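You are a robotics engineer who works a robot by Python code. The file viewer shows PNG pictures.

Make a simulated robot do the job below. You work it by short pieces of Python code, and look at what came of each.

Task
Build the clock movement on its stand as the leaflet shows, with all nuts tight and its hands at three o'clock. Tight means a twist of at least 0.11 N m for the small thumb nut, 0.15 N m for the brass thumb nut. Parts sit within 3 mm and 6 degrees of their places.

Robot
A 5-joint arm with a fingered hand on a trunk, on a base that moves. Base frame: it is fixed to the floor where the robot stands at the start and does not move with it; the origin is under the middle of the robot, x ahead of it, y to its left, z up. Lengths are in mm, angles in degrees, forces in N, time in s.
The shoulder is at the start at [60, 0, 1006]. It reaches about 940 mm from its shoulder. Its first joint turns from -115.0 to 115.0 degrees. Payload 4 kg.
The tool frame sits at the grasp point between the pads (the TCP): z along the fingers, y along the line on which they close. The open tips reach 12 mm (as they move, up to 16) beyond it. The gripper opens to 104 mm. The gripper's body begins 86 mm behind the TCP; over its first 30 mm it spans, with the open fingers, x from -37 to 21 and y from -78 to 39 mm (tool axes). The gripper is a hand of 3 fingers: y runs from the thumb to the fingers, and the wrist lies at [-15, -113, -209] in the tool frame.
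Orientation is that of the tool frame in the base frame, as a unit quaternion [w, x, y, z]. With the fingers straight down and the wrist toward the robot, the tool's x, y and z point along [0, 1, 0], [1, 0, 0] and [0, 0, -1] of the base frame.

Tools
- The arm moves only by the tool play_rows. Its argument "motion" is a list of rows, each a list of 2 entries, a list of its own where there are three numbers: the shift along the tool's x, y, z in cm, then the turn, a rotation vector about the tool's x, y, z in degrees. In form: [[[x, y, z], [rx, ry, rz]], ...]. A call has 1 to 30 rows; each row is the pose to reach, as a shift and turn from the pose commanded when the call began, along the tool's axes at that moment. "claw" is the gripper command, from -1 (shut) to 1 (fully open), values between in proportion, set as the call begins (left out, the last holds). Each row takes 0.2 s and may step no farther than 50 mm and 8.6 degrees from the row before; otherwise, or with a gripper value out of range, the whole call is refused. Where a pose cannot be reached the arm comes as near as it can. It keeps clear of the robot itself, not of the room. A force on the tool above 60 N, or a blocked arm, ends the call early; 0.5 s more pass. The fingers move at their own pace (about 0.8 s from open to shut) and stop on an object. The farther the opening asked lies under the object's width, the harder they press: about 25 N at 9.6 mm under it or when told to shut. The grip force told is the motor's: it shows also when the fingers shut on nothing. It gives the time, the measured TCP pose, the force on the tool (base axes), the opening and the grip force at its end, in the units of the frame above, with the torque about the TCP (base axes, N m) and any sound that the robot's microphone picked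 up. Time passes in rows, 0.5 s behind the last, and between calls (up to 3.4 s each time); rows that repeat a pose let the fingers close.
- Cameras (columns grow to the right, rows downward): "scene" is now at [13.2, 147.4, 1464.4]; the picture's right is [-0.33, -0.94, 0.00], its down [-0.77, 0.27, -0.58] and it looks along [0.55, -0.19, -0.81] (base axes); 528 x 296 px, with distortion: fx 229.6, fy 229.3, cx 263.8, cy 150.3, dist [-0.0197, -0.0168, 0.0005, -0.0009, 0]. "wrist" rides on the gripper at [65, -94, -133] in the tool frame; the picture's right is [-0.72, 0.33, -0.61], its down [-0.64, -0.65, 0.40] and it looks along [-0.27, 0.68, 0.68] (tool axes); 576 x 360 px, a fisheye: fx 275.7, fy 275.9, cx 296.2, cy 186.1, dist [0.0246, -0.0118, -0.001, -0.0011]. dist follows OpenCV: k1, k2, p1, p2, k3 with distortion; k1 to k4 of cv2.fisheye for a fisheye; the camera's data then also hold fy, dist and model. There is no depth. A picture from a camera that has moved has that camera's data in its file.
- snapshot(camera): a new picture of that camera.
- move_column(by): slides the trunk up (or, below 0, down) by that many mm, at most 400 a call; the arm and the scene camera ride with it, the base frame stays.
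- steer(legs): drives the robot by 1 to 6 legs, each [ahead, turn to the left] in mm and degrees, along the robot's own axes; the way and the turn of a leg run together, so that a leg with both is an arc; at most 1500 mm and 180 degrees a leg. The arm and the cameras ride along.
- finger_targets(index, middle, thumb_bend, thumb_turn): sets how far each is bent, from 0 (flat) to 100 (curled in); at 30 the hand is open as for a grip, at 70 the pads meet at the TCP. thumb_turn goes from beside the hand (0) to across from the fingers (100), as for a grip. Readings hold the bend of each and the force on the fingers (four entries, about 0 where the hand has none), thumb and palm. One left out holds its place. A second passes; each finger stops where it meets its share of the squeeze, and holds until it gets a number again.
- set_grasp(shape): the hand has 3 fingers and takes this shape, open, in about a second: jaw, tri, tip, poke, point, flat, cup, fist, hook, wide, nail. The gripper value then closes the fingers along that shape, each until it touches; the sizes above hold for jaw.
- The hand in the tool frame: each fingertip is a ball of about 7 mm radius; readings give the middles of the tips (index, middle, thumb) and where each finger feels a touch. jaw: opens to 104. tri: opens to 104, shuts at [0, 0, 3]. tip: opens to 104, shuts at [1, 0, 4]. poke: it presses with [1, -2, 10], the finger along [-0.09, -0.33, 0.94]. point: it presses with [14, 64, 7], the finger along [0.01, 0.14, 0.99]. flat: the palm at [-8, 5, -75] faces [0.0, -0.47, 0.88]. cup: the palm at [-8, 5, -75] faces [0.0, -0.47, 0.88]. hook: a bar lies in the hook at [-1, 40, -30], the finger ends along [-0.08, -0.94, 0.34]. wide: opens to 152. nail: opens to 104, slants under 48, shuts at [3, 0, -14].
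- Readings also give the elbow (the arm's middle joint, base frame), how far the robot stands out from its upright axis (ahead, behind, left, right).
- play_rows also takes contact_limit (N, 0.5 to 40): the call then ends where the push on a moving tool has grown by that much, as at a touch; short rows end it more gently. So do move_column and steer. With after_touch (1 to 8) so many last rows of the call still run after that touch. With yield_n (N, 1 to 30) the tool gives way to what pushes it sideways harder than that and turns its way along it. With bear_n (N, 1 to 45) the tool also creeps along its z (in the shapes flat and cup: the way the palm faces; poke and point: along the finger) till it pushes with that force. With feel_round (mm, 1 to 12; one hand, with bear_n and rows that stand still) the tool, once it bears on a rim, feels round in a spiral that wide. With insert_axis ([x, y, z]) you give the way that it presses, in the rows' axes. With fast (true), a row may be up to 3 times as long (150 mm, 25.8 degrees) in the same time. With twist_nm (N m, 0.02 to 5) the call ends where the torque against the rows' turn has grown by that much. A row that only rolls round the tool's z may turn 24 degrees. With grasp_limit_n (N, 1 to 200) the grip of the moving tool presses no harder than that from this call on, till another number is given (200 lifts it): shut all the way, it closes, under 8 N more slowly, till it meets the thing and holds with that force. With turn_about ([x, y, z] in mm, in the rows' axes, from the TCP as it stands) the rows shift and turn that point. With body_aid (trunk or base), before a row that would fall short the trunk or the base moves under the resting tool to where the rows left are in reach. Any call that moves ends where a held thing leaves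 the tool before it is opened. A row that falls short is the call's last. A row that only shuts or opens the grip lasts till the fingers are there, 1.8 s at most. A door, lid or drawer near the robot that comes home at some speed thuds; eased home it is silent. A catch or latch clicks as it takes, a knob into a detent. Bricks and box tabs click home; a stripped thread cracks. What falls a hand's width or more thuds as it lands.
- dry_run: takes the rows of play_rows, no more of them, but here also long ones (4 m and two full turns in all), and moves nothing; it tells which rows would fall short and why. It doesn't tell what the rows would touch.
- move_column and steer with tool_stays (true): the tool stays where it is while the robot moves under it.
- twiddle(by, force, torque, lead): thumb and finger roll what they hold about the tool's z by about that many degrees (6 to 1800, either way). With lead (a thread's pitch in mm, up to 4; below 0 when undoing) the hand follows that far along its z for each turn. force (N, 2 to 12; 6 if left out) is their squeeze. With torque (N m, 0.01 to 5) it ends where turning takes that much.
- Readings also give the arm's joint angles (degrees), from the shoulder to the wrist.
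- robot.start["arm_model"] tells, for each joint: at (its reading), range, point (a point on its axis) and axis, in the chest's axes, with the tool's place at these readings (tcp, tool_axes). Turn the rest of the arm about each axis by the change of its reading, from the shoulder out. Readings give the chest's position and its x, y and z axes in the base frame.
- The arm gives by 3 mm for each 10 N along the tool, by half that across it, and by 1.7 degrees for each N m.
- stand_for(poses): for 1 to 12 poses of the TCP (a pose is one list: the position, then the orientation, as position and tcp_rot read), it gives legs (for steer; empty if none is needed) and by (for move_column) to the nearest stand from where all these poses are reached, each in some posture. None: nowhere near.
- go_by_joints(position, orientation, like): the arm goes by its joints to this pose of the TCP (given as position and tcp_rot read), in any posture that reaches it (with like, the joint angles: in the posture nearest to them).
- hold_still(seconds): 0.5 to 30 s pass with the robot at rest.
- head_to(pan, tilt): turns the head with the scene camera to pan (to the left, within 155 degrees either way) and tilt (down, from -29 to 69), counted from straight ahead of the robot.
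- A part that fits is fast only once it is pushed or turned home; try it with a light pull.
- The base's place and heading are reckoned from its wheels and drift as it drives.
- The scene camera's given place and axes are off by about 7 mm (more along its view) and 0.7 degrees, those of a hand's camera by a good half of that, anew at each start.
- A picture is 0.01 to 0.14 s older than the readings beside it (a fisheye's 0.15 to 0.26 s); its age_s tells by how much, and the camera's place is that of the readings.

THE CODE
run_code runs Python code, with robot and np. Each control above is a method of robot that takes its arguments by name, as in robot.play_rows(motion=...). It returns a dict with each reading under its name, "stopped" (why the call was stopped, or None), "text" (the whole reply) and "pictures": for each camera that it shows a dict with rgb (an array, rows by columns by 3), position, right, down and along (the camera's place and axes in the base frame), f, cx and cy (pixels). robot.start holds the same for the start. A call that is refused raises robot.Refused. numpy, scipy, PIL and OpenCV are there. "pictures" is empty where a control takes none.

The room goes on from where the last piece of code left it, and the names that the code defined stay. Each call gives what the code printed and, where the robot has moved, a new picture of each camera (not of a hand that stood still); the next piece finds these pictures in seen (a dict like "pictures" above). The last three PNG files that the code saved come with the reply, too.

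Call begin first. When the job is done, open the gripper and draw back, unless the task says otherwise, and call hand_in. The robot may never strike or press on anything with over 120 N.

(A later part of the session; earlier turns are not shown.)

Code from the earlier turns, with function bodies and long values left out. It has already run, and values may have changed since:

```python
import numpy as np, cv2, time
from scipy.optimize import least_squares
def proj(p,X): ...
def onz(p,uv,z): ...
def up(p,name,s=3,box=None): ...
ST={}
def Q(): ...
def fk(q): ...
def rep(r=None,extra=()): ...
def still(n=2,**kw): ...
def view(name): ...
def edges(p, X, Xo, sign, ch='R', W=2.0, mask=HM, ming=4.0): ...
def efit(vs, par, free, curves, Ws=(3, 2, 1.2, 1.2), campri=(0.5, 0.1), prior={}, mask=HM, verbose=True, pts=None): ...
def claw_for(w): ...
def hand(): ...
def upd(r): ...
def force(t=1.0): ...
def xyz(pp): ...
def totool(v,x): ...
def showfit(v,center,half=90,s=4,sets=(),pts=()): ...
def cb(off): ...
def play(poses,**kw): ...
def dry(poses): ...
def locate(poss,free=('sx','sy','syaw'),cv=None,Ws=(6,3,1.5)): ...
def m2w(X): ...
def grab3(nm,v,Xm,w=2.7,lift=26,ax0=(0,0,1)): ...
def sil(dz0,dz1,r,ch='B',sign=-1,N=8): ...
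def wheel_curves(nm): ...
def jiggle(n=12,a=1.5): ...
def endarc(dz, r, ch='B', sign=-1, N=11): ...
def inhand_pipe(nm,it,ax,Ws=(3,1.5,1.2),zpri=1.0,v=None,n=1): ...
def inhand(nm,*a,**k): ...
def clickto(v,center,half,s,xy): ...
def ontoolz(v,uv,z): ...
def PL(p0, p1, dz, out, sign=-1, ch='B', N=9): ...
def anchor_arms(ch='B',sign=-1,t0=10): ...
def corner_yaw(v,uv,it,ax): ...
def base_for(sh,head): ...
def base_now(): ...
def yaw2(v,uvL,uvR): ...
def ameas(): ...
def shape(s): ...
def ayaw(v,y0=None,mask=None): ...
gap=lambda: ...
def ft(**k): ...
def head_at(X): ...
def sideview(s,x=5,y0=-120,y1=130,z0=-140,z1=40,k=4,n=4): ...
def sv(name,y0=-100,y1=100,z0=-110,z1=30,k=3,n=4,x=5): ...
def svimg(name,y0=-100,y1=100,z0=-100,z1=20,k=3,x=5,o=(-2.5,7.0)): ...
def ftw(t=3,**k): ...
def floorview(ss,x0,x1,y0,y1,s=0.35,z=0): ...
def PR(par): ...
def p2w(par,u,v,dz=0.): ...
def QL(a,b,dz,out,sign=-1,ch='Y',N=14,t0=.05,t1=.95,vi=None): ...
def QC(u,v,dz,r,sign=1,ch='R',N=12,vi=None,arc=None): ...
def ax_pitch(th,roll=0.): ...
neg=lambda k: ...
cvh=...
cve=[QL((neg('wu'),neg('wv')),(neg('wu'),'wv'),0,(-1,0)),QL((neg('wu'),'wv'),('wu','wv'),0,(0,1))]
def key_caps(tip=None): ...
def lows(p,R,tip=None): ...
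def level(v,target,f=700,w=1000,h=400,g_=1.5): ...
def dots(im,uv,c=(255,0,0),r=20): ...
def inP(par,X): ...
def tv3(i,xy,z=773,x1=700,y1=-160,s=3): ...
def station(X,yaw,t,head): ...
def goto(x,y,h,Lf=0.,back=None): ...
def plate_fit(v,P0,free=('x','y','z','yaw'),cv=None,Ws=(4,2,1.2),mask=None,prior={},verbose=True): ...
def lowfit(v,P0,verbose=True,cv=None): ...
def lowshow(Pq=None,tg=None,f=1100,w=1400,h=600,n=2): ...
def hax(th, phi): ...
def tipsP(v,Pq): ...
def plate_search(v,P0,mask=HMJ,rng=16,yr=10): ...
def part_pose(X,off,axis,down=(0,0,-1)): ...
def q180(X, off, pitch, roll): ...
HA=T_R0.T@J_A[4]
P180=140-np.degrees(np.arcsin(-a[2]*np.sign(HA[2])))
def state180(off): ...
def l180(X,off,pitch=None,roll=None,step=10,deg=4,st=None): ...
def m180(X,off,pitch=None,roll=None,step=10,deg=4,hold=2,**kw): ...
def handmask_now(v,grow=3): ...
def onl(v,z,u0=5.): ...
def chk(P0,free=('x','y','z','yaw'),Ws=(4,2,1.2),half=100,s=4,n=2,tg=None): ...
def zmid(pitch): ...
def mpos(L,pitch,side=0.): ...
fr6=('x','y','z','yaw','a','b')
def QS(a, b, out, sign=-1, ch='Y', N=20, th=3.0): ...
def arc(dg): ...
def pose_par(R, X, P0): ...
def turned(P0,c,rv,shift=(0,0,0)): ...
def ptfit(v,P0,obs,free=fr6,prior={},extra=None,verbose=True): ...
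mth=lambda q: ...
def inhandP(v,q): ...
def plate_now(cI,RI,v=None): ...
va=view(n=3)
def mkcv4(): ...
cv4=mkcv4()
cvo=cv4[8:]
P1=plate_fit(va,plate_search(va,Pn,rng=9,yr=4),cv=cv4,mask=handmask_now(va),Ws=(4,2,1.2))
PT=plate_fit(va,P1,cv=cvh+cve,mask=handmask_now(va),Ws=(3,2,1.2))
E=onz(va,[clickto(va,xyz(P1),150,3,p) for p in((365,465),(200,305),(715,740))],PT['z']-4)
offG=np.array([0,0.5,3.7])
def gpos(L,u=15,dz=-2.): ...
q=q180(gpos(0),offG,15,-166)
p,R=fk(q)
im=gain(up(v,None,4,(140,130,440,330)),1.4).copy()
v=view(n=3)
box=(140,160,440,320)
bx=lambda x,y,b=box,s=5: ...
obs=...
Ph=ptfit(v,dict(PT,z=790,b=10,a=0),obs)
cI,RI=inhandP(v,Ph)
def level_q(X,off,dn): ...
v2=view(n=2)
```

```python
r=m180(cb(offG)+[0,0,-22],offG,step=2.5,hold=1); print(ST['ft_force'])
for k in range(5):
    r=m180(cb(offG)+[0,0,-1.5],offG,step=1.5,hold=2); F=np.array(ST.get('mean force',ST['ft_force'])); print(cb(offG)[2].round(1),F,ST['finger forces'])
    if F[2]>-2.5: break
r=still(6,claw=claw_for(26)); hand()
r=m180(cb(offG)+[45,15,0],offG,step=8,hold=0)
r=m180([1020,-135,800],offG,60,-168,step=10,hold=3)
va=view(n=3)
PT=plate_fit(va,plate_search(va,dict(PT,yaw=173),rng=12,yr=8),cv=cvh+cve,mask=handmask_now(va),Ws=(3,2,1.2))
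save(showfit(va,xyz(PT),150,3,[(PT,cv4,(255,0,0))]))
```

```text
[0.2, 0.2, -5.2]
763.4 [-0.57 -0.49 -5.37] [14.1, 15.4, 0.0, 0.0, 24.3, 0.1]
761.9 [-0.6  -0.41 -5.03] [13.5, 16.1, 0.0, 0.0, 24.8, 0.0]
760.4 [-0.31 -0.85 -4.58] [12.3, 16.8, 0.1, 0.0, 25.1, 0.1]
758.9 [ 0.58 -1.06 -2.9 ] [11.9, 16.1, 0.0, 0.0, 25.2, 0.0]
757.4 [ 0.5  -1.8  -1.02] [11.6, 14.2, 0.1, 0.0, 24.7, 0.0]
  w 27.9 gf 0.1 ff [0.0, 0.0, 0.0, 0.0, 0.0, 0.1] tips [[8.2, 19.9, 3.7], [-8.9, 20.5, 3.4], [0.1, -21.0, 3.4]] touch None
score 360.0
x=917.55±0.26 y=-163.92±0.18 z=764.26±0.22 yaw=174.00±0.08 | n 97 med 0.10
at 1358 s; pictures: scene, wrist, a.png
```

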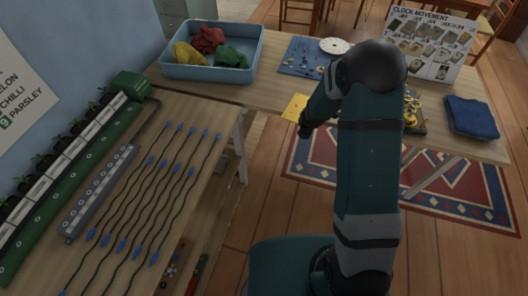

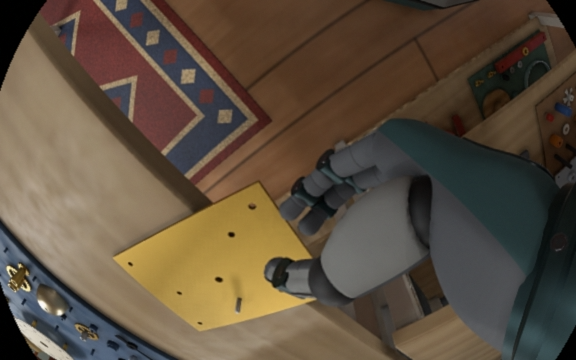

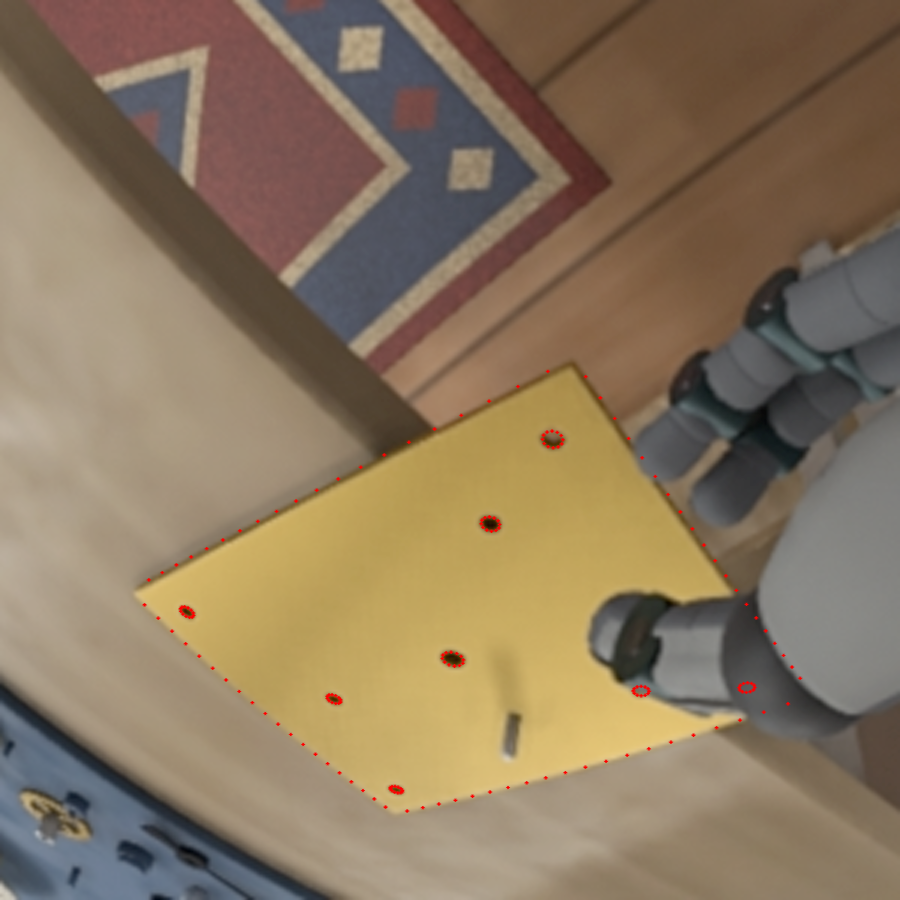

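```python
offI=np.array(ST['fingertips'][0])
Xs=p2w(PT,-84,-74,-2); print(Xs)
r=m180(Xs+[10,0,30],offI,60,-168,step=15,hold=0)
r=m180(Xs,offI,step=4,hold=1,contact_limit=2.5); hand()
r=m180(Xs+[6,34,0],offI,step=2,hold=1,contact_limit=6); hand()
r=m180(Xs+[8,26,0],offI,step=3,hold=0); r=m180(Xs+[15,26,35],offI,step=6,hold=0)
r=m180([1020,-125,800],offG,60,-168,step=10,hold=3)
va=view(n=3)
PT=plate_fit(va,plate_search(va,dict(PT,yaw=187,y=PT['y']+9),rng=12,yr=8),cv=cvh+cve,mask=handmask_now(va),Ws=(3,2,1.2))
save(showfit(va,xyz(PT),150,3,[(PT,cv4,(255,0,0))]))
```

```text
[ 982.37 -255.19  762.26]
  extra: {'stopped in row 8': "the force on the tool changed by as much as was asked; the commanded pose now lies on the row's line, as far a"}
  w 27.5 gf 0.0 ff [1.7, 0.0, 0.0, 0.0, 0.1, 0.1] tips [[8.8, 19.1, 3.2], [-8.9, 20.5, 3.4], [0.1, -21.0, 3.4]] touch [[13.8, 35.6, -6.9], None, None]
  extra: {'stopped in row 7': "the force on the tool changed by as much as was asked; the commanded pose now lies on the row's line, as far a"}
  w 27.2 gf 0.1 ff [7.3, 0.0, 0.0, 0.0, 0.0, 0.0] tips [[8.8, 19.6, 4.8], [-8.9, 20.5, 3.4], [0.1, -21.0, 3.4]] touch [[11.6, 35.2, -5.3], None, None]
  OFF from cmd [ 0.72 -0.35  5.57]
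score 102.13953
x=916.68±0.25 y=-163.25±0.19 z=765.18±0.21 yaw=173.87±0.08 | n 107 med 0.09
at 1372 s; pictures: scene, wrist, a.png
```

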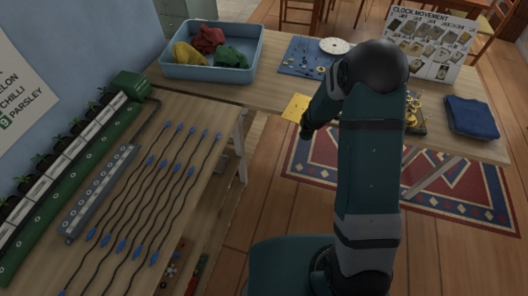

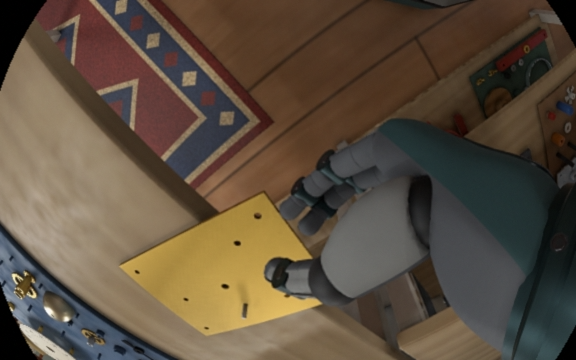

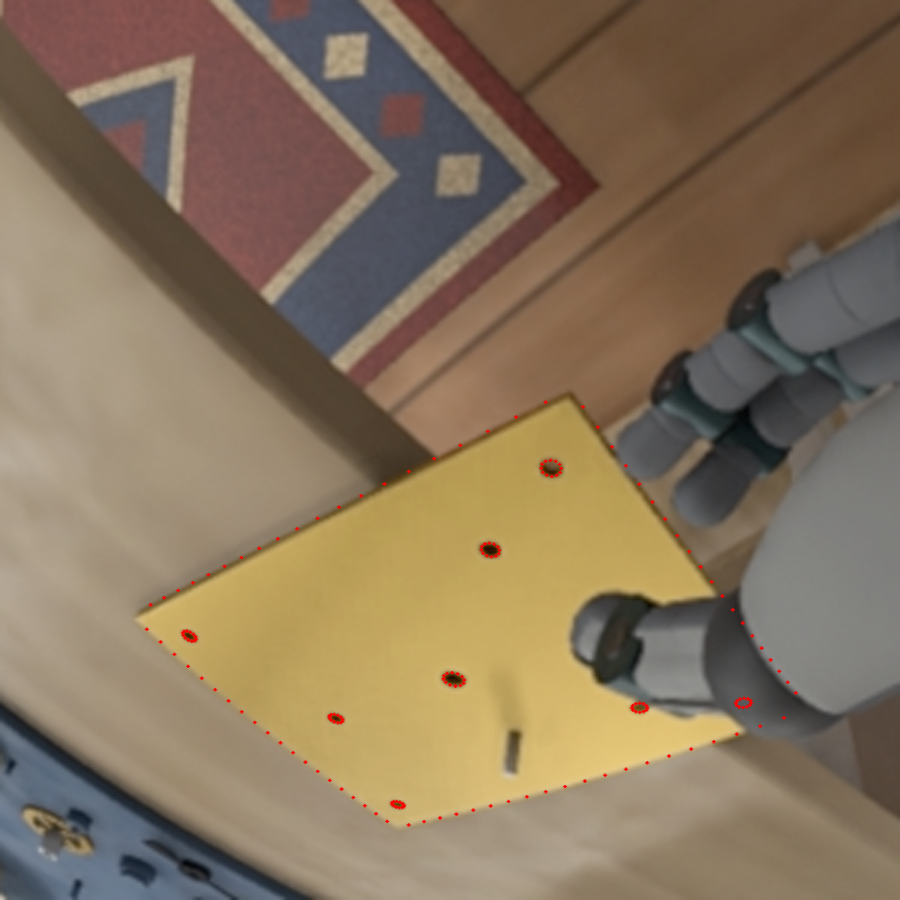

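```python
Xs=p2w(PT,-95,-70,-1.5); print(Xs)
r=m180(Xs+[10,0,30],offI,60,-168,step=15,hold=0)
r=m180(Xs,offI,step=4,hold=1,contact_limit=2.5); hand()
if not r['stopped']:
    r=m180(Xs+[7,42,0],offI,step=2,hold=1,contact_limit=6); hand()
    r=m180(cb(offI)+[2,-12,0],offI,step=3,hold=0)
r=m180(cb(offI)+[8,0,35],offI,step=6,hold=0)
r=m180([1020,-125,800],offG,60,-168,step=10,hold=3)
va=view(n=3)
PT=plate_fit(va,plate_search(va,dict(PT,yaw=186,y=PT['y']+9),rng=12,yr=10),cv=cvh+cve,mask=handmask_now(va),Ws=(3,2,1.2))
save(showfit(va,xyz(PT),150,3,[(PT,cv4,(255,0,0))]))
```

```text
[ 976.14 -265.18  763.68]
  w 28.1 gf 0.2 ff [0.0, 0.1, 0.0, 0.1, 0.0, 0.1] tips [[9.4, 21.5, 4.2], [-8.9, 20.5, 3.4], [0.1, -21.0, 3.4]] touch None
  w 27.9 gf 0.1 ff [2.5, 0.0, 0.1, 0.0, 0.2, 0.0] tips [[9.1, 20.8, 4.7], [-8.9, 20.5, 3.4], [0.1, -21.0, 3.4]] touch [[16.7, 31.5, -21.8], None, None]
score 360.0
x=911.13±0.28 y=-144.50±0.18 z=765.05±0.23 yaw=185.38±0.09 | n 94 med 0.08
at 1388 s; pictures: scene, wrist, a.png
```

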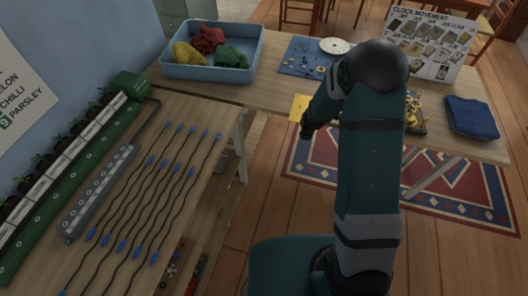

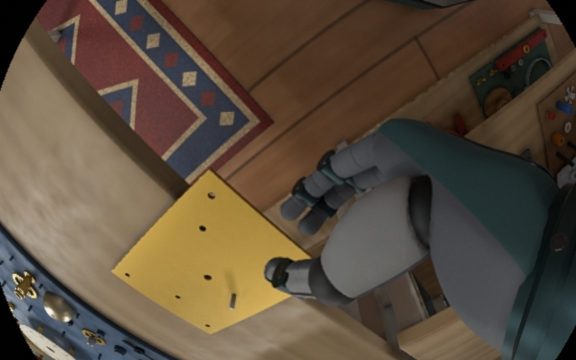

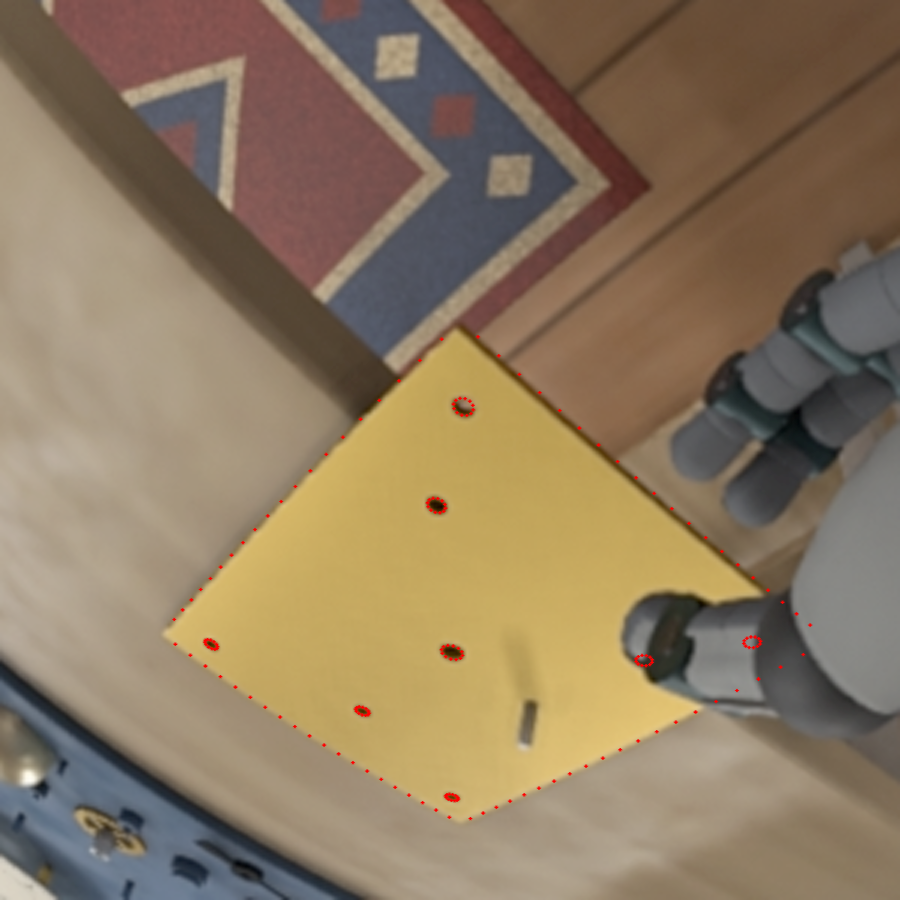

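```python
RL=-155
def gpos(L,u=23,dz=-2.5,v0=-62):
    X=p2w(PT,u,v0,dz); q=q180(X,offG,15,RL); R=fk(q)[1]; d=R@HA; d[2]=0; d/=np.linalg.norm(d); return X+d*L
q=q180(gpos(0),offG,15,RL); p,R=fk(q); print(q)
for nm,t in (('idx',(9,5,3.7)),('mid',(-9,13,3.7)),('iDIP',(9,14,-11)),('iPIP',(9,23,-35)),('mDIP',(-9,26,-5)),('mPIP',(-9,38,-28)),('MCP',(0,28,-76)),('th',(0,-8,3))): print(nm,inP(PT,p+R@np.array(t)).round(1))
r=m180(gpos(-60)+[0,0,30],offG,30,-160,step=10,hold=0)
r=m180(gpos(-50),offG,15,RL,step=6,hold=0)
r=m180(gpos(-10),offG,step=4,hold=1,contact_limit=2.5); hand()
r=still(4,claw=claw_for(15)); hand()
r=m180(gpos(0),offG,step=2,hold=2,contact_limit=2.5); hand(); rep()
if not r['stopped']:
    r=still(8,claw=-1,grasp_limit_n=200); hand(); print(force(1))
    r=m180(cb(offG)+[0,0,25],offG,step=2.5,hold=2); hand(); print(ST['ft_force'],ST['moment'])
v=view(n=2); save(gain(up(v,None,5,box),1.4))
```

```text
[   0.52   64.99  111.33  -71.34 -155.  ]
idx [ 29.2 -59.6 -10. ]
mid [  9.5 -59.4  -9.5]
iDIP [ 25.1 -70.8 -22.4]
iPIP [ 20.9 -90.9 -37.8]
mDIP [  3.9 -63.8 -23.4]
mPIP [ -1.7 -82.  -41. ]
MCP [   9.9 -129.3  -51.5]
th [ 26.6 -65.2   4.5]
  w 27.9 gf 0.0 ff [0.0, 0.0, 0.0, 0.0, 0.0, 0.0] tips [[7.5, 20.6, 3.8], [-8.9, 20.5, 3.4], [0.1, -21.0, 3.4]] touch None
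  w 15.8 gf 0.0 ff [0.1, 0.5, 0.0, 0.0, 0.0, 0.0] tips [[9.6, 15.9, 3.7], [-8.2, 14.2, 3.9], [-0.3, -15.6, 3.2]] touch [None, [-9.9, 9.2, 6.6], None]
  w 15.9 gf 0.0 ff [0.1, 0.4, 0.1, 0.1, 0.0, 0.1] tips [[9.6, 15.9, 3.7], [-8.5, 15.1, 3.9], [-0.3, -15.6, 3.2]] touch [None, [-11.0, 8.7, 6.1], None]
pos [ 973.4 -114.4  762.5] z [-0.95 -0.07  0.32] yawY -119.5 F [-0.5, -0.5, -0.9] M [0.0, 0.0, 0.01] w 15.9 gf 0.0 stop: None
  w 5.6 gf 24.8 ff [9.0, 12.3, 0.0, 0.1, 23.5, 0.0] tips [[8.6, 5.2, 3.1], [-8.4, 13.4, 4.6], [-1.1, -5.8, 2.0]] touch [[6.4, 1.1, 4.3], [-11.6, 12.1, 11.0], [1.9, -1.9, 0.5]]
[-1.63  1.68  2.35]
  w 6.3 gf 24.9 ff [18.0, 13.1, 0.0, 0.1, 23.5, 0.0] tips [[8.3, 7.2, 3.0], [-8.9, 15.0, 3.3], [0.7, -5.3, 2.7]] touch [[7.9, 3.6, 4.4], [-12.0, 12.3, 10.5], [0.8, -0.5, -1.0]]
[0.2, 0.2, -7.7] [0.24, -0.49, 0.01]
at 1403 s; pictures: scene, wrist, a.png
```

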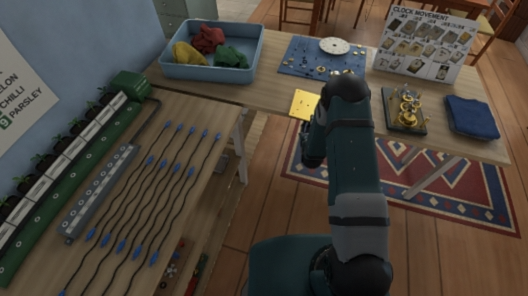

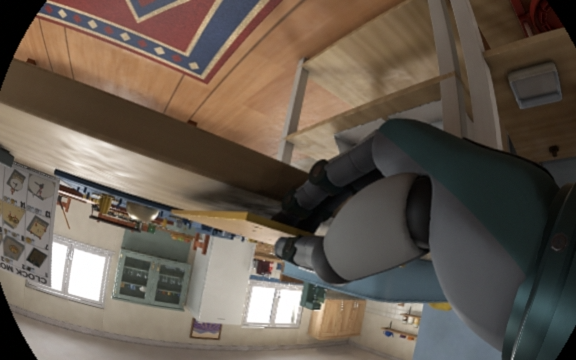

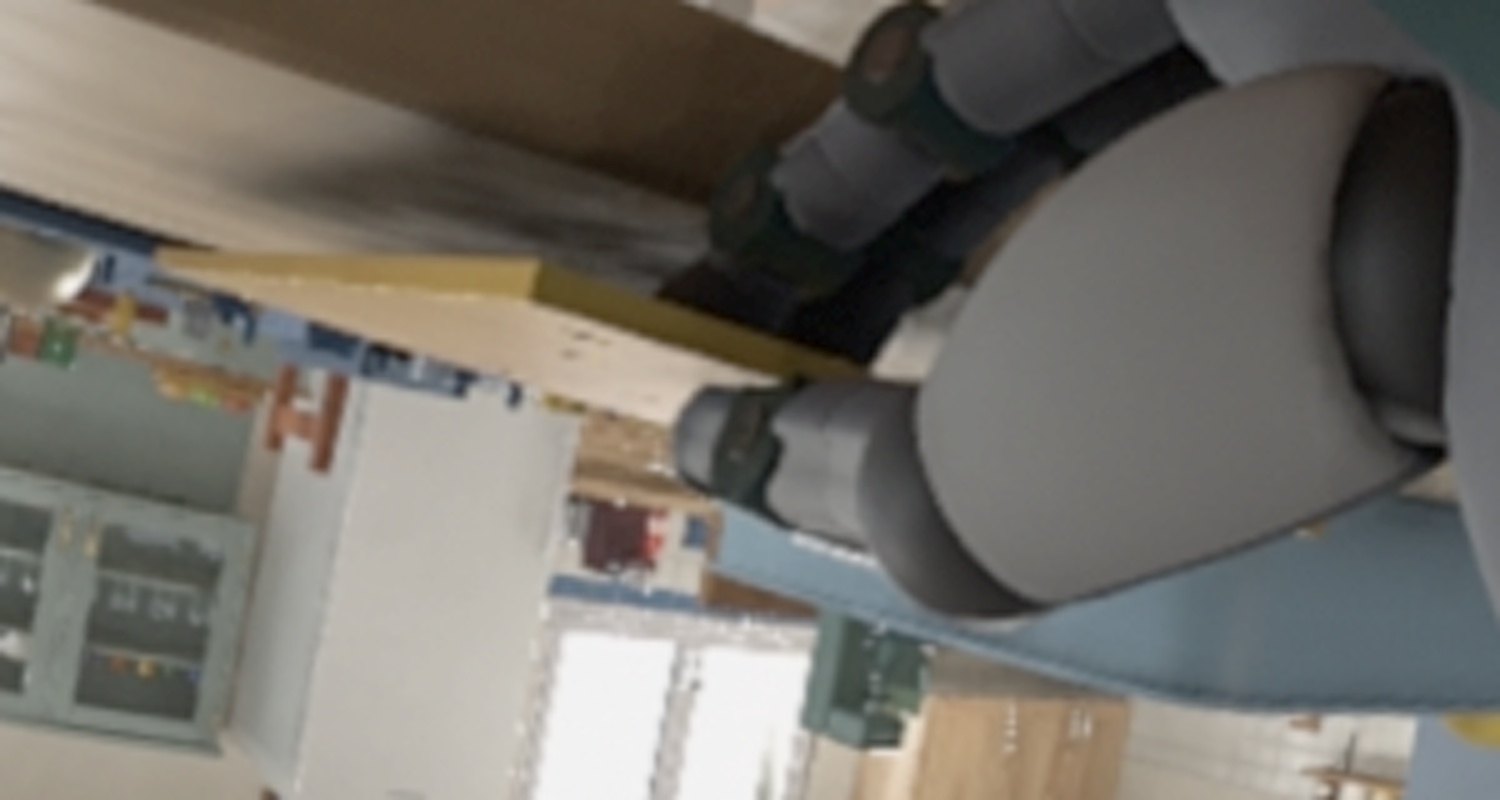

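```python
obs=[((70,90,-4),bx(162,248)),((70,90,0),bx(157,266)),((70,-90,-4),bx(541,259)),((70,-90,0),bx(534,299)),((-70,-90,0),bx(1320,538)),
     ((55,-75,0),bx(593,337)),((40,-45,0),bx(571,355))]
ex=lambda q:[(inP(q,totool(v,ST['touch'][2]))[2])/1.0,(inP(q,totool(v,ST['touch'][0]))[2]+4)/1.0]
Ph=ptfit(v,dict(PT,z=790,b=0,a=0),obs,extra=ex)
print(tipsP(v,Ph)); cI,RI=inhandP(v,Ph); print(cI,RI)
ql=level_q(cb(offG),offG,-RI[:,2]); print(ql)
PIT,RL=ql[1]+ql[2]+ql[3]-P180,ql[4]
r=m180(cb(offG)+[-10,0,10],offG,PIT,RL,step=3,deg=2,hold=2); v1=view(n=2)
upd(robot.hold_still(seconds=6)); hand(); v2=view(n=2); save(np.vstack([gain(up(x,None,4,box),1.4) for x in (v1,v2)]))
```

```text
{'x': 909.39, 'y': -142.76, 'z': 785.74, 'yaw': 182.74, 'a': -1.54, 'b': 2.9} [-0.1  0.  -0.2  0.1  0.5 -0.1 -0.5  0.3 -0.1  0.1 -0.6 -0.2  0.9 -0.1]
[array([ 29.2, -59.6,  -7.7]), array([ 10.3, -59.9,  -8.3]), array([ 27.1, -64.9,   5.7])]
[-11.2   29.58  62.88] [[ 0.17 -0.92 -0.35]
 [ 0.3   0.39 -0.87]
 [ 0.94  0.04  0.34]]
[   0.76   61.5   113.86  -70.74 -158.48]
  w 6.4 gf 25.2 ff [15.9, 14.5, 0.0, 0.1, 22.2, 0.0] tips [[8.3, 7.2, 3.0], [-9.7, 12.9, 3.4], [-1.0, -5.9, 1.8]] touch [[7.4, 3.3, 5.5], [-12.6, 11.4, 10.3], [1.6, -1.2, 0.1]]
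at 1411 s; pictures: scene, wrist, a.png
```

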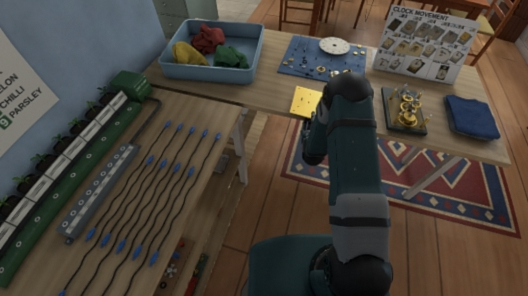

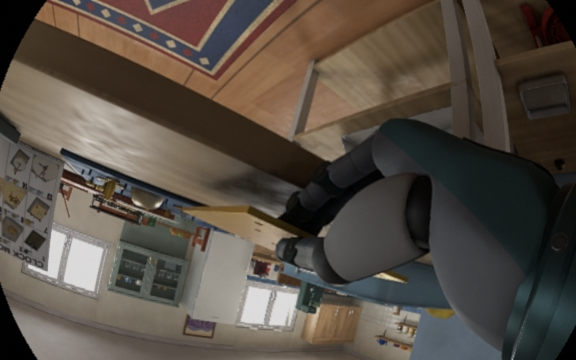

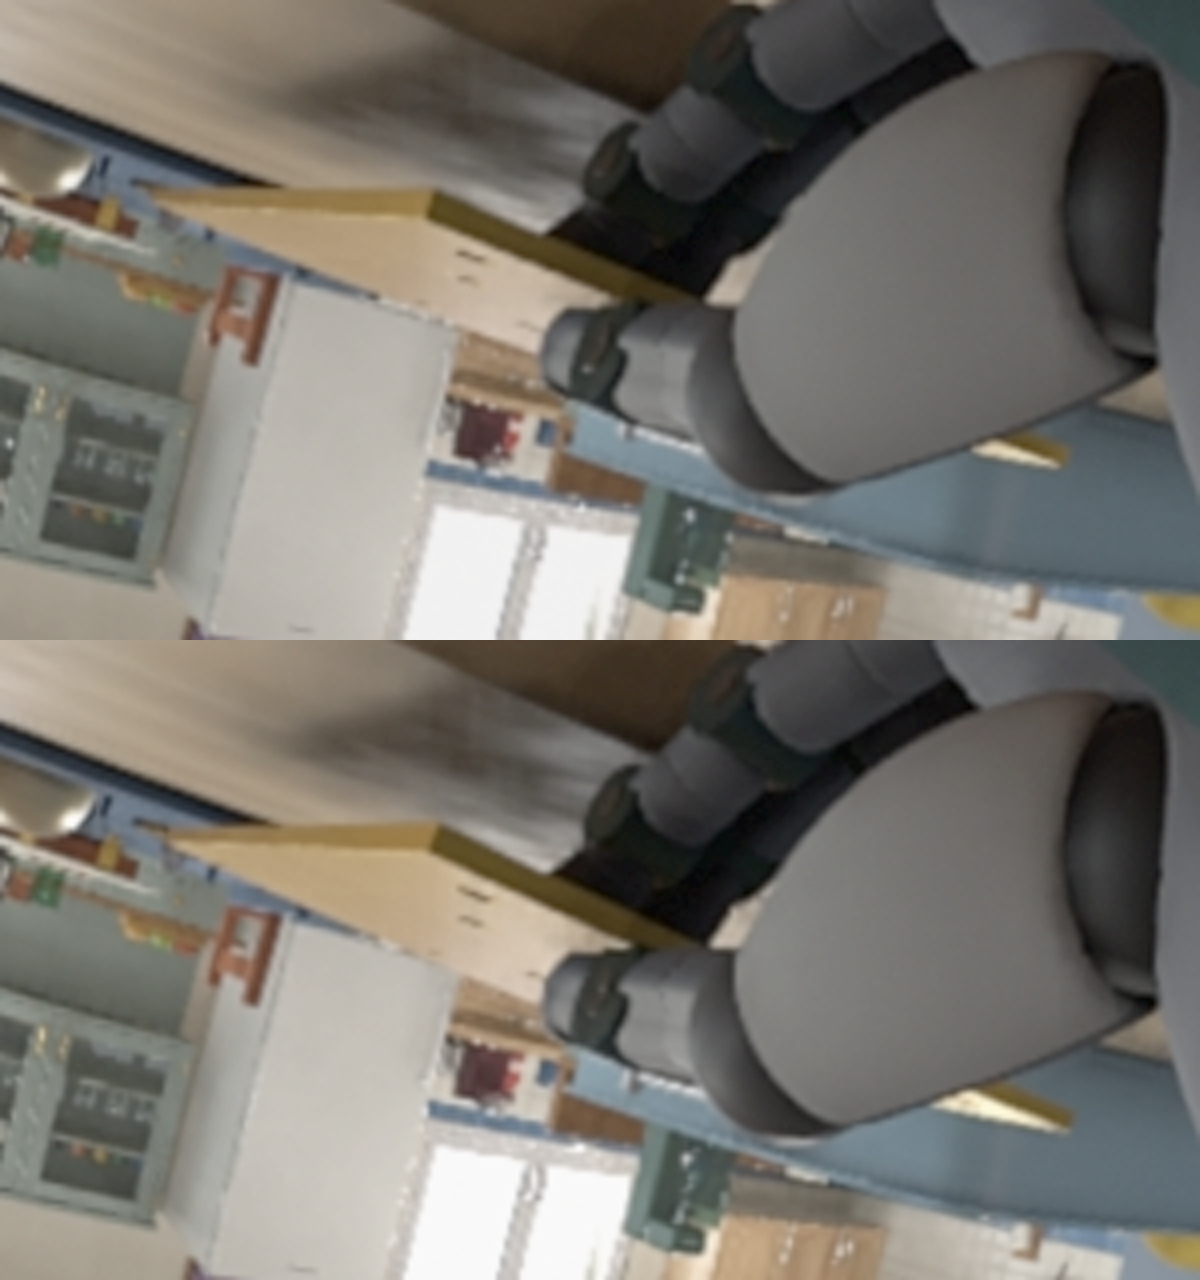

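```python
src='''
HMT=np.full((360,576),255,np.uint8)
cv2.fillPoly(HMT,[np.array([(273,243),(283,234),(322,233),(326,218),(350,196),(400,172),(430,170),(576,170),(576,360),(470,360),(432,253),(385,270),(372,277),(345,286),(325,281),(312,270),(283,264),(274,257)])],0)
def QE(A,B,out,sign,ch,N):
    t=np.linspace(.06,.94,N)[:,None]; L=np.array(A,float)*(1-t)+np.array(B,float)*t; o=np.array(out,float)
    def fn(par,p): return p2w(par,L[:,0],L[:,1],L[:,2]),p2w(par,L[:,0]+.3*o[0],L[:,1]+.3*o[1],L[:,2]+.3*o[2])
    return (fn,sign,ch,None)
cvT=[QE((70,-90,0),(70,60,0),(0,0,1),1,'B',24),QE((70,-90,-4),(70,90,-4),(0,0,-1),-1,'Y',30),
     QE((70,-90,0),(20,-90,0),(0,0,1),1,'L',20),QE((70,-90,-4),(20,-90,-4),(0,0,-1),-1,'Y',20),
     QE((-45,-90,0),(-70,-90,0),(0,0,1),1,'L',10),QE((-50,-90,-4),(-70,-90,-4),(0,0,-1),-1,'Y',10),
     QE((-70,-90,0),(-70,-50,0),(0,0,1),-1,'R',10),QE((70,90,0),(-50,90,0),(0,0,1),-1,'Y',24),
     QE((70,-90,-.6),(70,-90,-3.4),(-1,-1,0),-1,'R',6),QE((-70,-90,-.4),(-70,-90,-3.6),(-1,0,0),-1,'Y',5),QE((70,90,-.4),(70,90,-3.6),(1,0,0),-1,'Y',4)]
IH={}
def track(v=None,n=2,Ws=(4,2,1.2,1.2),verbose=True):
    v=view(n=n) if v is None else v; P0=plate_now(IH['c'],IH['R'],v)
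    q,_,_,O=efit([v],P0,list(fr6),cvT,Ws=Ws,campri=None,mask=HMT,prior=dict(x=2,y=2,z=2,yaw=3,a=3,b=3),verbose=False); v['O']=O
    IH['c'],IH['R']=inhandP(v,q)
    if verbose: print('  plate',{k:round(float(q[k]),1) for k in fr6},'pinch',inP(q,totool(v,offG)).round(1),'n',[len(o[2]) for o in O])
    return v,q
def showT(v,q,box=(140,160,440,320),s=4,extra=()):
    im=gain(up(v,None,s,box),1.4).copy()
    for c in cvT: dots(im,(proj(v,c[0](q,v)[0])-box[:2]+.5)*s-.5,(255,0,0),14)
    dots(im,(proj(v,p2w(q,[55,40,0,-55,55,-32],[-75,-45,0,-75,75,0],[0,0,0,0,0,17]))-box[:2]+.5)*s-.5,(0,255,0),22)
    for X,c in extra: dots(im,(proj(v,X)-box[:2]+.5)*s-.5,c,22)
    return im
def lev():
    ql=level_q(cb(offG),offG,-IH['R'][:,2]); return ql[1]+ql[2]+ql[3]-P180,max(ql[4],-171.3)
'''
open('lib36.py','w').write(src); exec(src)
b4=lambda x,y:bx(x,y,box,4)
obs=[((70,90,0),b4(158,843-640)),((70,-90,-4),b4(439,822-640)),((70,-90,0),b4(432,852-640)),((-70,-90,0),b4(1071,1132-640)),((-70,-90,-4),b4(1076,1114-640)),
     ((55,-75,0),b4(476,893-640)),((40,-45,0),b4(470,919-640)),((0,0,0),b4(535,975-640)),((-32,0,17),b4(627,1086-640))]
v=v2; Ph=ptfit(v2,plate_now(cI,RI,v2),obs,extra=ex); IH['c'],IH['R']=inhandP(v2,Ph)
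_,q=track(v2); print(lev()); save(showT(v2,q,s=5))
```

```text
{'x': 903.8, 'y': -145.3, 'z': 798.44, 'yaw': 185.77, 'a': -1.74, 'b': 5.59} [ 0.1 -0.9  0.3 -0.5 -1.1  0.  -0.1 -0.2 -0.  -0.8  0.5  0.6  0.7  0.6  0.2 -0.  -0.6  1.3]
  plate {'x': 902.8, 'y': -146.6, 'z': 798.5, 'yaw': 186.2, 'a': -1.7, 'b': 5.8} pinch [ 25.1 -60.8   0.4] n [24, 30, 11, 14, 10, 10, 7, 18, 6, 5, 4]
(np.float64(15.005356568181853), np.float64(-164.8256624865407))
at 1411 s; pictures: a.png
```

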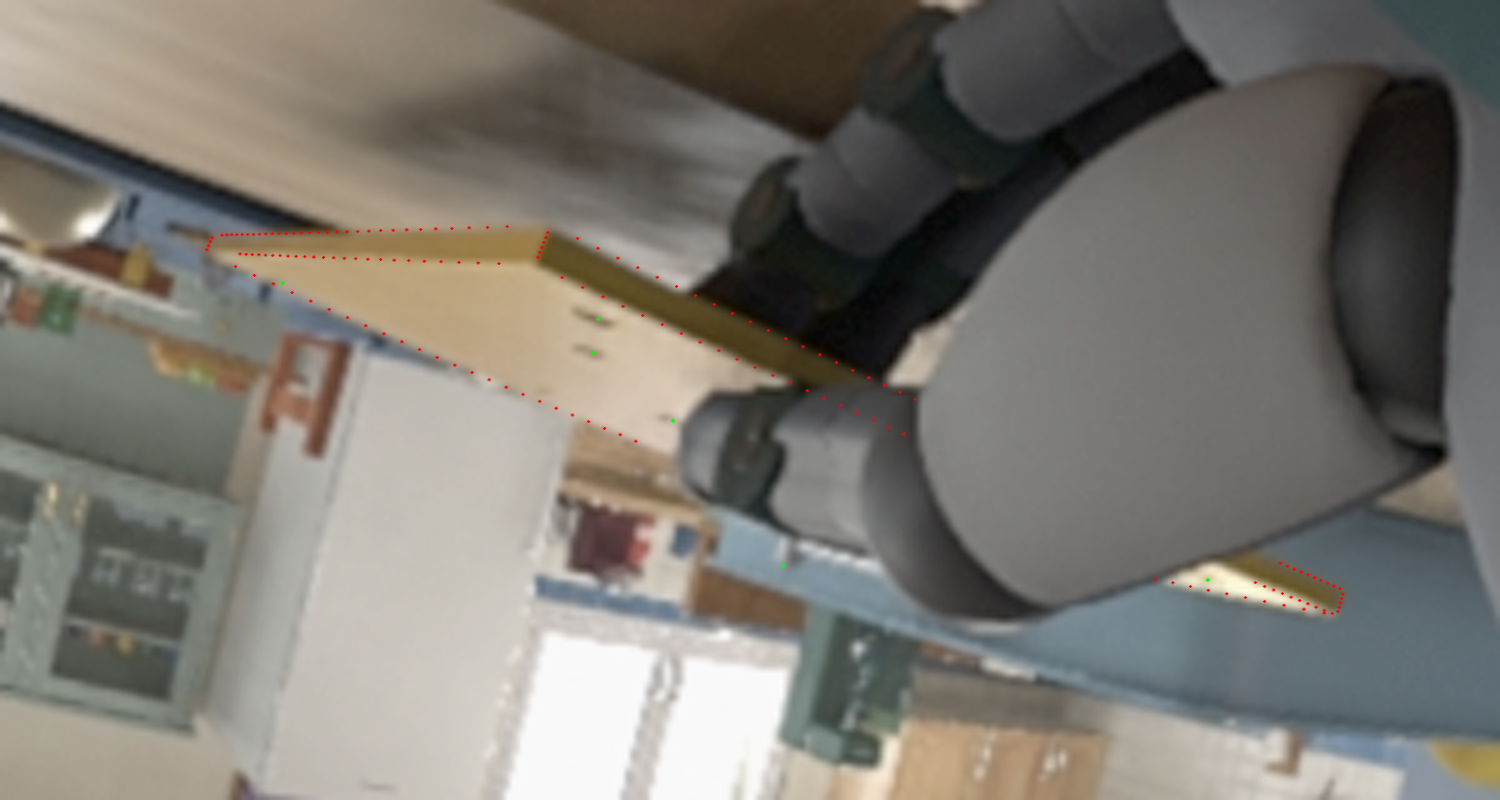

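```python
for k in range(4):
    PIT,RL=lev(); print(round(PIT,1),round(RL,1))
    r=m180(cb(offG),offG,PIT,RL,step=3,deg=2,hold=2); upd(robot.hold_still(seconds=2.5)); hand(); v,q=track()
save(showT(v,q))
```

```text
15.0 -164.8
  w 5.8 gf 24.4 ff [15.4, 13.6, 0.1, 0.0, 21.0, 0.0] tips [[8.3, 7.2, 3.0], [-6.9, 13.3, 2.4], [-1.0, -5.9, 1.8]] touch [[7.0, 3.4, 5.5], [-9.2, 10.7, 9.5], [1.8, -10.5, -21.0]]
  plate {'x': 903.1, 'y': -147.5, 'z': 797.6, 'yaw': 187.8, 'a': 0.1, 'b': 0.2} pinch [ 24.8 -60.8   0.3] n [24, 30, 11, 15, 9, 10, 8, 17, 6, 5, 4]
15.0 -164.8
  w 6.4 gf 25.4 ff [13.3, 16.0, 0.1, 0.0, 21.3, 0.0] tips [[10.3, 5.8, 2.4], [-8.8, 12.5, 2.6], [-1.0, -5.9, 1.8]] touch [[8.2, 3.4, 5.6], [-13.0, 10.3, 10.6], [2.1, -10.7, -20.6]]
  plate {'x': 904.1, 'y': -147.5, 'z': 797.7, 'yaw': 187.8, 'a': -0.5, 'b': 1.0} pinch [ 25.  -60.6   0. ] n [24, 30, 11, 15, 8, 10, 9, 17, 6, 5, 4]
14.8 -166.0
  w 5.3 gf 25.1 ff [13.2, 17.9, 0.0, 0.1, 22.9, 0.1] tips [[13.2, 3.7, 1.6], [-7.4, 13.6, 2.1], [0.5, -5.4, 1.9]] touch [[11.8, 0.5, 3.7], [-10.7, 11.6, 10.3], [1.1, -1.7, 0.0]]
  plate {'x': 904.2, 'y': -149.6, 'z': 798.8, 'yaw': 188.7, 'a': 0.7, 'b': -0.7} pinch [ 26.2 -61.2  -1. ] n [24, 30, 10, 12, 10, 14, 6]
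15.3 -165.0
  w 5.5 gf 24.9 ff [17.5, 14.2, 0.0, 0.0, 23.8, 0.0] tips [[6.7, 5.9, 2.8], [-7.7, 12.7, 3.0], [-1.7, -5.9, 1.8]] touch [[6.5, 1.5, 3.9], [-10.0, 11.5, 10.1], [0.6, -2.8, -0.6]]
  plate {'x': 904.4, 'y': -153.1, 'z': 799.4, 'yaw': 190.4, 'a': 0.8, 'b': -0.9} pinch [ 27.8 -62.4  -1.9] n [24, 30, 8, 7, 10, 12]
at 1425 s; pictures: scene, wrist, a.png
```

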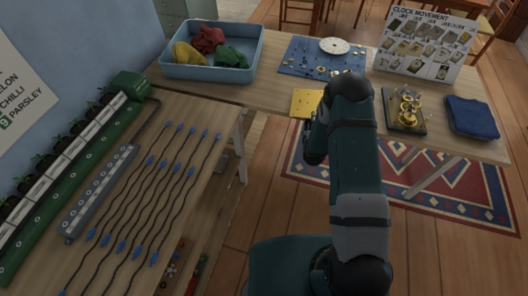

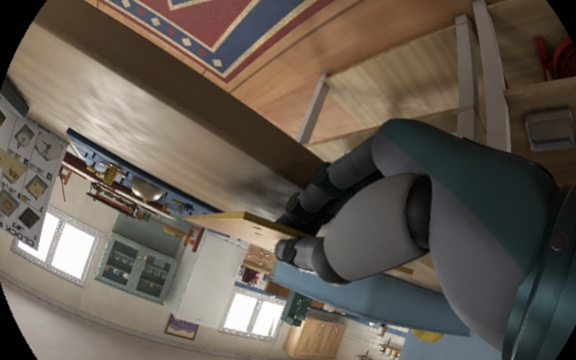

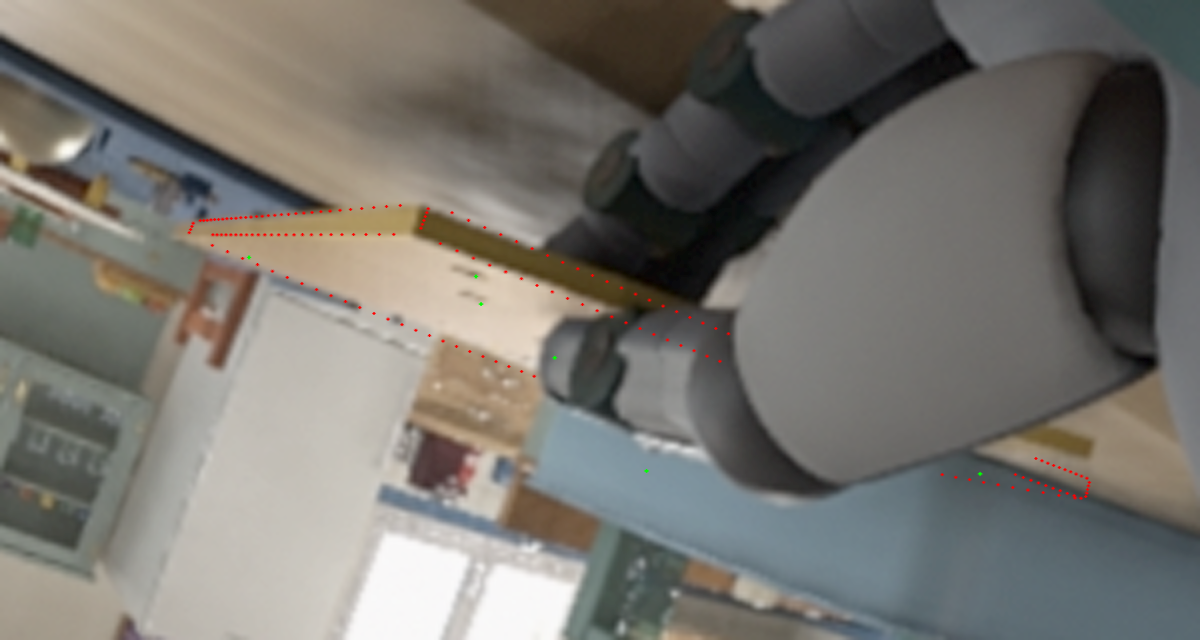

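```python
src='''
def track(v=None,n=1,verbose=True,wide=True):
    v=view(n=n) if v is None else v; P0=plate_now(IH['c'],IH['R'],v); c=totool(v,offG); R0=PR(P0); best=None
    def score(q):
        s=0
        for fn,sign,ch,_ in cvT:
            X,Xo=fn(q,v); uv,ok,nn,g_=edges(v,X,Xo,sign,ch,1.2,HMT); s+=np.minimum(g_[ok],12).sum()*(3 if len(X)<=10 else 1)
        return s
    cand=[]
    for rl in ((0,-1.5,1.5,-3,3,-4.5,4.5,-6,6) if wide else (0,)):
        for yw in ((0,-2,2) if wide else (0,)):
            q=turned(P0,c,R0[:,0]*rl+R0[:,2]*yw); cand.append((score(q),q))
    cand.sort(key=lambda a:-a[0])
    for _,q in cand[:4]:
        try: q,_,_,O=efit([v],q,list(fr6),cvT,Ws=(3,2,1.2,1.2),campri=None,mask=HMT,prior=dict(x=2,y=2,z=2,yaw=3,a=3,b=3),verbose=False)
        except ValueError: continue
        s=score(q)
        if best is None or s>best[0]: best=(s,q,O)
    s,q,O=best; v['O']=O; IH['c'],IH['R']=inhandP(v,q)
    if verbose: print('  plate',{k:round(float(q[k]),1) for k in fr6},'pinch',inP(q,totool(v,offG)).round(1),'score',int(s),'ff',ST['finger forces'][:2],ST['finger forces'][4])
    return v,q
def pto(X,step=15,hold=1,**kw):
    # move the plate's centre to X, keeping it level
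    PIT,RL=lev(); return m180(X,IH['c'],PIT,RL,step=step,deg=2,hold=hold,**kw)
def pc(): return cb(IH['c'])
'''
open('lib37.py','w').write(src); exec(src)
IH['c'],IH['R']=inhandP(v2,Ph)
t0=time.time(); v,q=track(v); print(time.time()-t0)
ims=[showT(v,q,s=3)]
pto([880,-160,850],step=8); pto([800,-240,852]); v,q=track(); ims.append(showT(v,q,s=3))
save(np.vstack(ims))
```

```text
plate {'x': 903.7, 'y': -150.7, 'z': 796.6, 'yaw': 189.6, 'a': 1.7, 'b': -4.2} pinch [ 26.2 -62.3  -0.1] score 1879 ff [17.5, 14.2] 23.8
9.743518829345703
  plate {'x': 794.6, 'y': -236.0, 'z': 850.7, 'yaw': 189.1, 'a': -3.4, 'b': 5.8} pinch [ 25.  -64.    0.6] score 2346 ff [16.9, 12.4] 21.4
at 1429 s; pictures: scene, wrist, a.png
```

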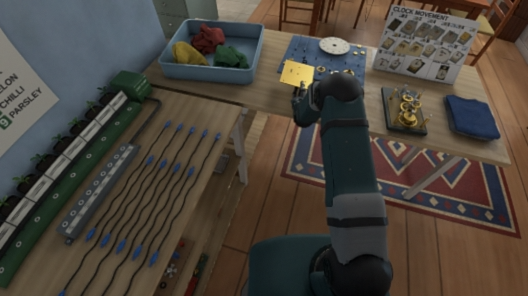

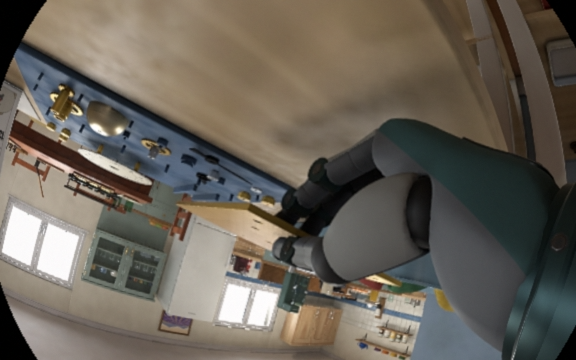

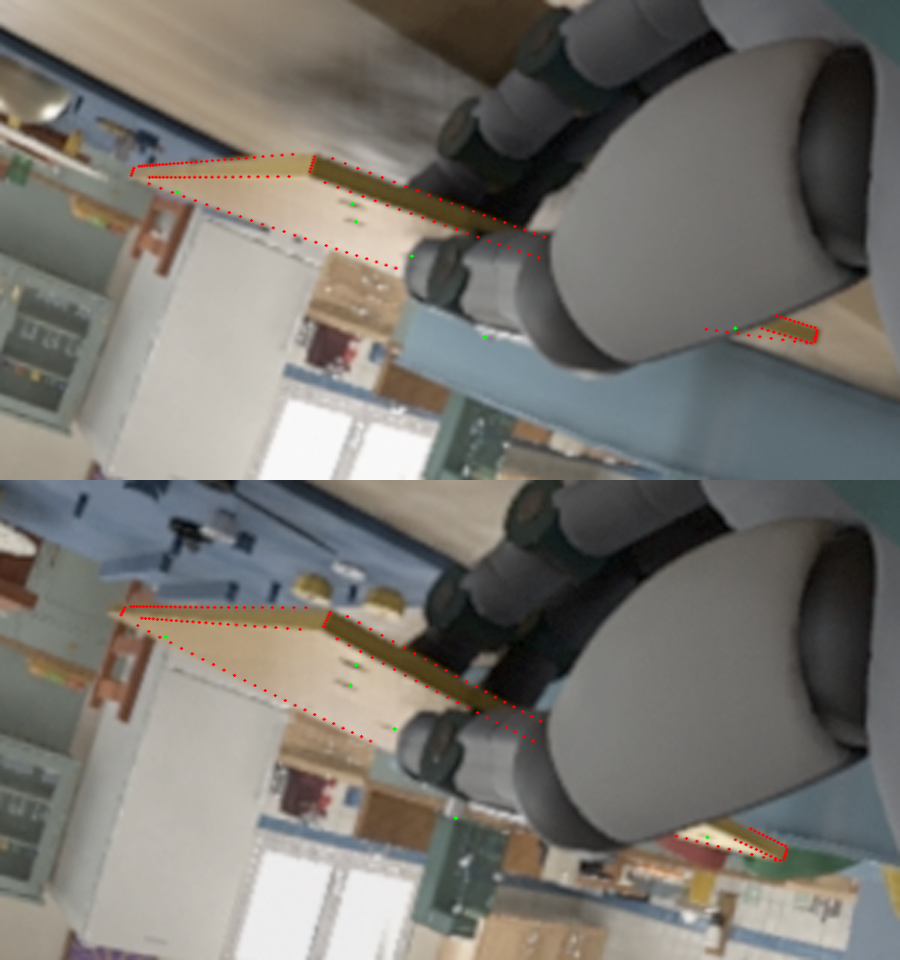

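```python
PIT,RL=lev(); print(PIT,RL); PIT,RL=15.0,-163.0
ps=l180([905,40,848],IH['c'],PIT,RL,step=25); old=ST['cmd']
r=play(ps)
X=cb(offG); print(X)
r=m180([971,X[1]+20,790],offG,PIT,RL,step=10,hold=1,contact_limit=5); v,q=track(wide=False); print(r['stopped'],cb(offG))
r=m180([971,cb(offG)[1],764],offG,step=3,hold=1,contact_limit=5); print(r['stopped'],ST['ft_force'],ST['finger forces'])
for k in range(7):
    r=m180(cb(offG)+[0,0,-1.5],offG,step=1.5,hold=1); F=np.array(ST['ft_force']); print(cb(offG)[2].round(1),F,ST['finger forces'])
    if F[2]>-2.5: break
v,q=track(wide=False); save(showT(v,q))
```

```text
14.56919045190881 -167.40097244996323
[972.18  54.32 848.27]
  plate {'x': 902.9, 'y': 66.0, 'z': 789.2, 'yaw': 166.3, 'a': -0.5, 'b': 4.3} pinch [ 24.9 -64.1   0.9] score 2363 ff [16.2, 13.2] 21.3
None [971.    74.32 790.  ]
None [0.6, 0.7, -7.2] [14.6, 14.2, 0.1, 0.1, 22.0, 0.0]
762.5 [-0.1 -0.3 -6. ] [13.7, 14.1, 0.0, 0.1, 21.7, 0.0]
761.0 [-0.1 -1.3 -2.9] [13.1, 10.6, 0.1, 0.0, 21.2, 0.1]
759.5 [-0.8 -0.6 -0.4] [12.2, 9.2, 0.1, 0.0, 21.5, 0.0]
  plate {'x': 905.1, 'y': 64.1, 'z': 758.8, 'yaw': 164.7, 'a': -1.8, 'b': 3.2} pinch [ 27.8 -60.7   0.4] score 566 ff [12.2, 9.2] 21.5
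at 1439 s; pictures: scene, wrist, a.png
```

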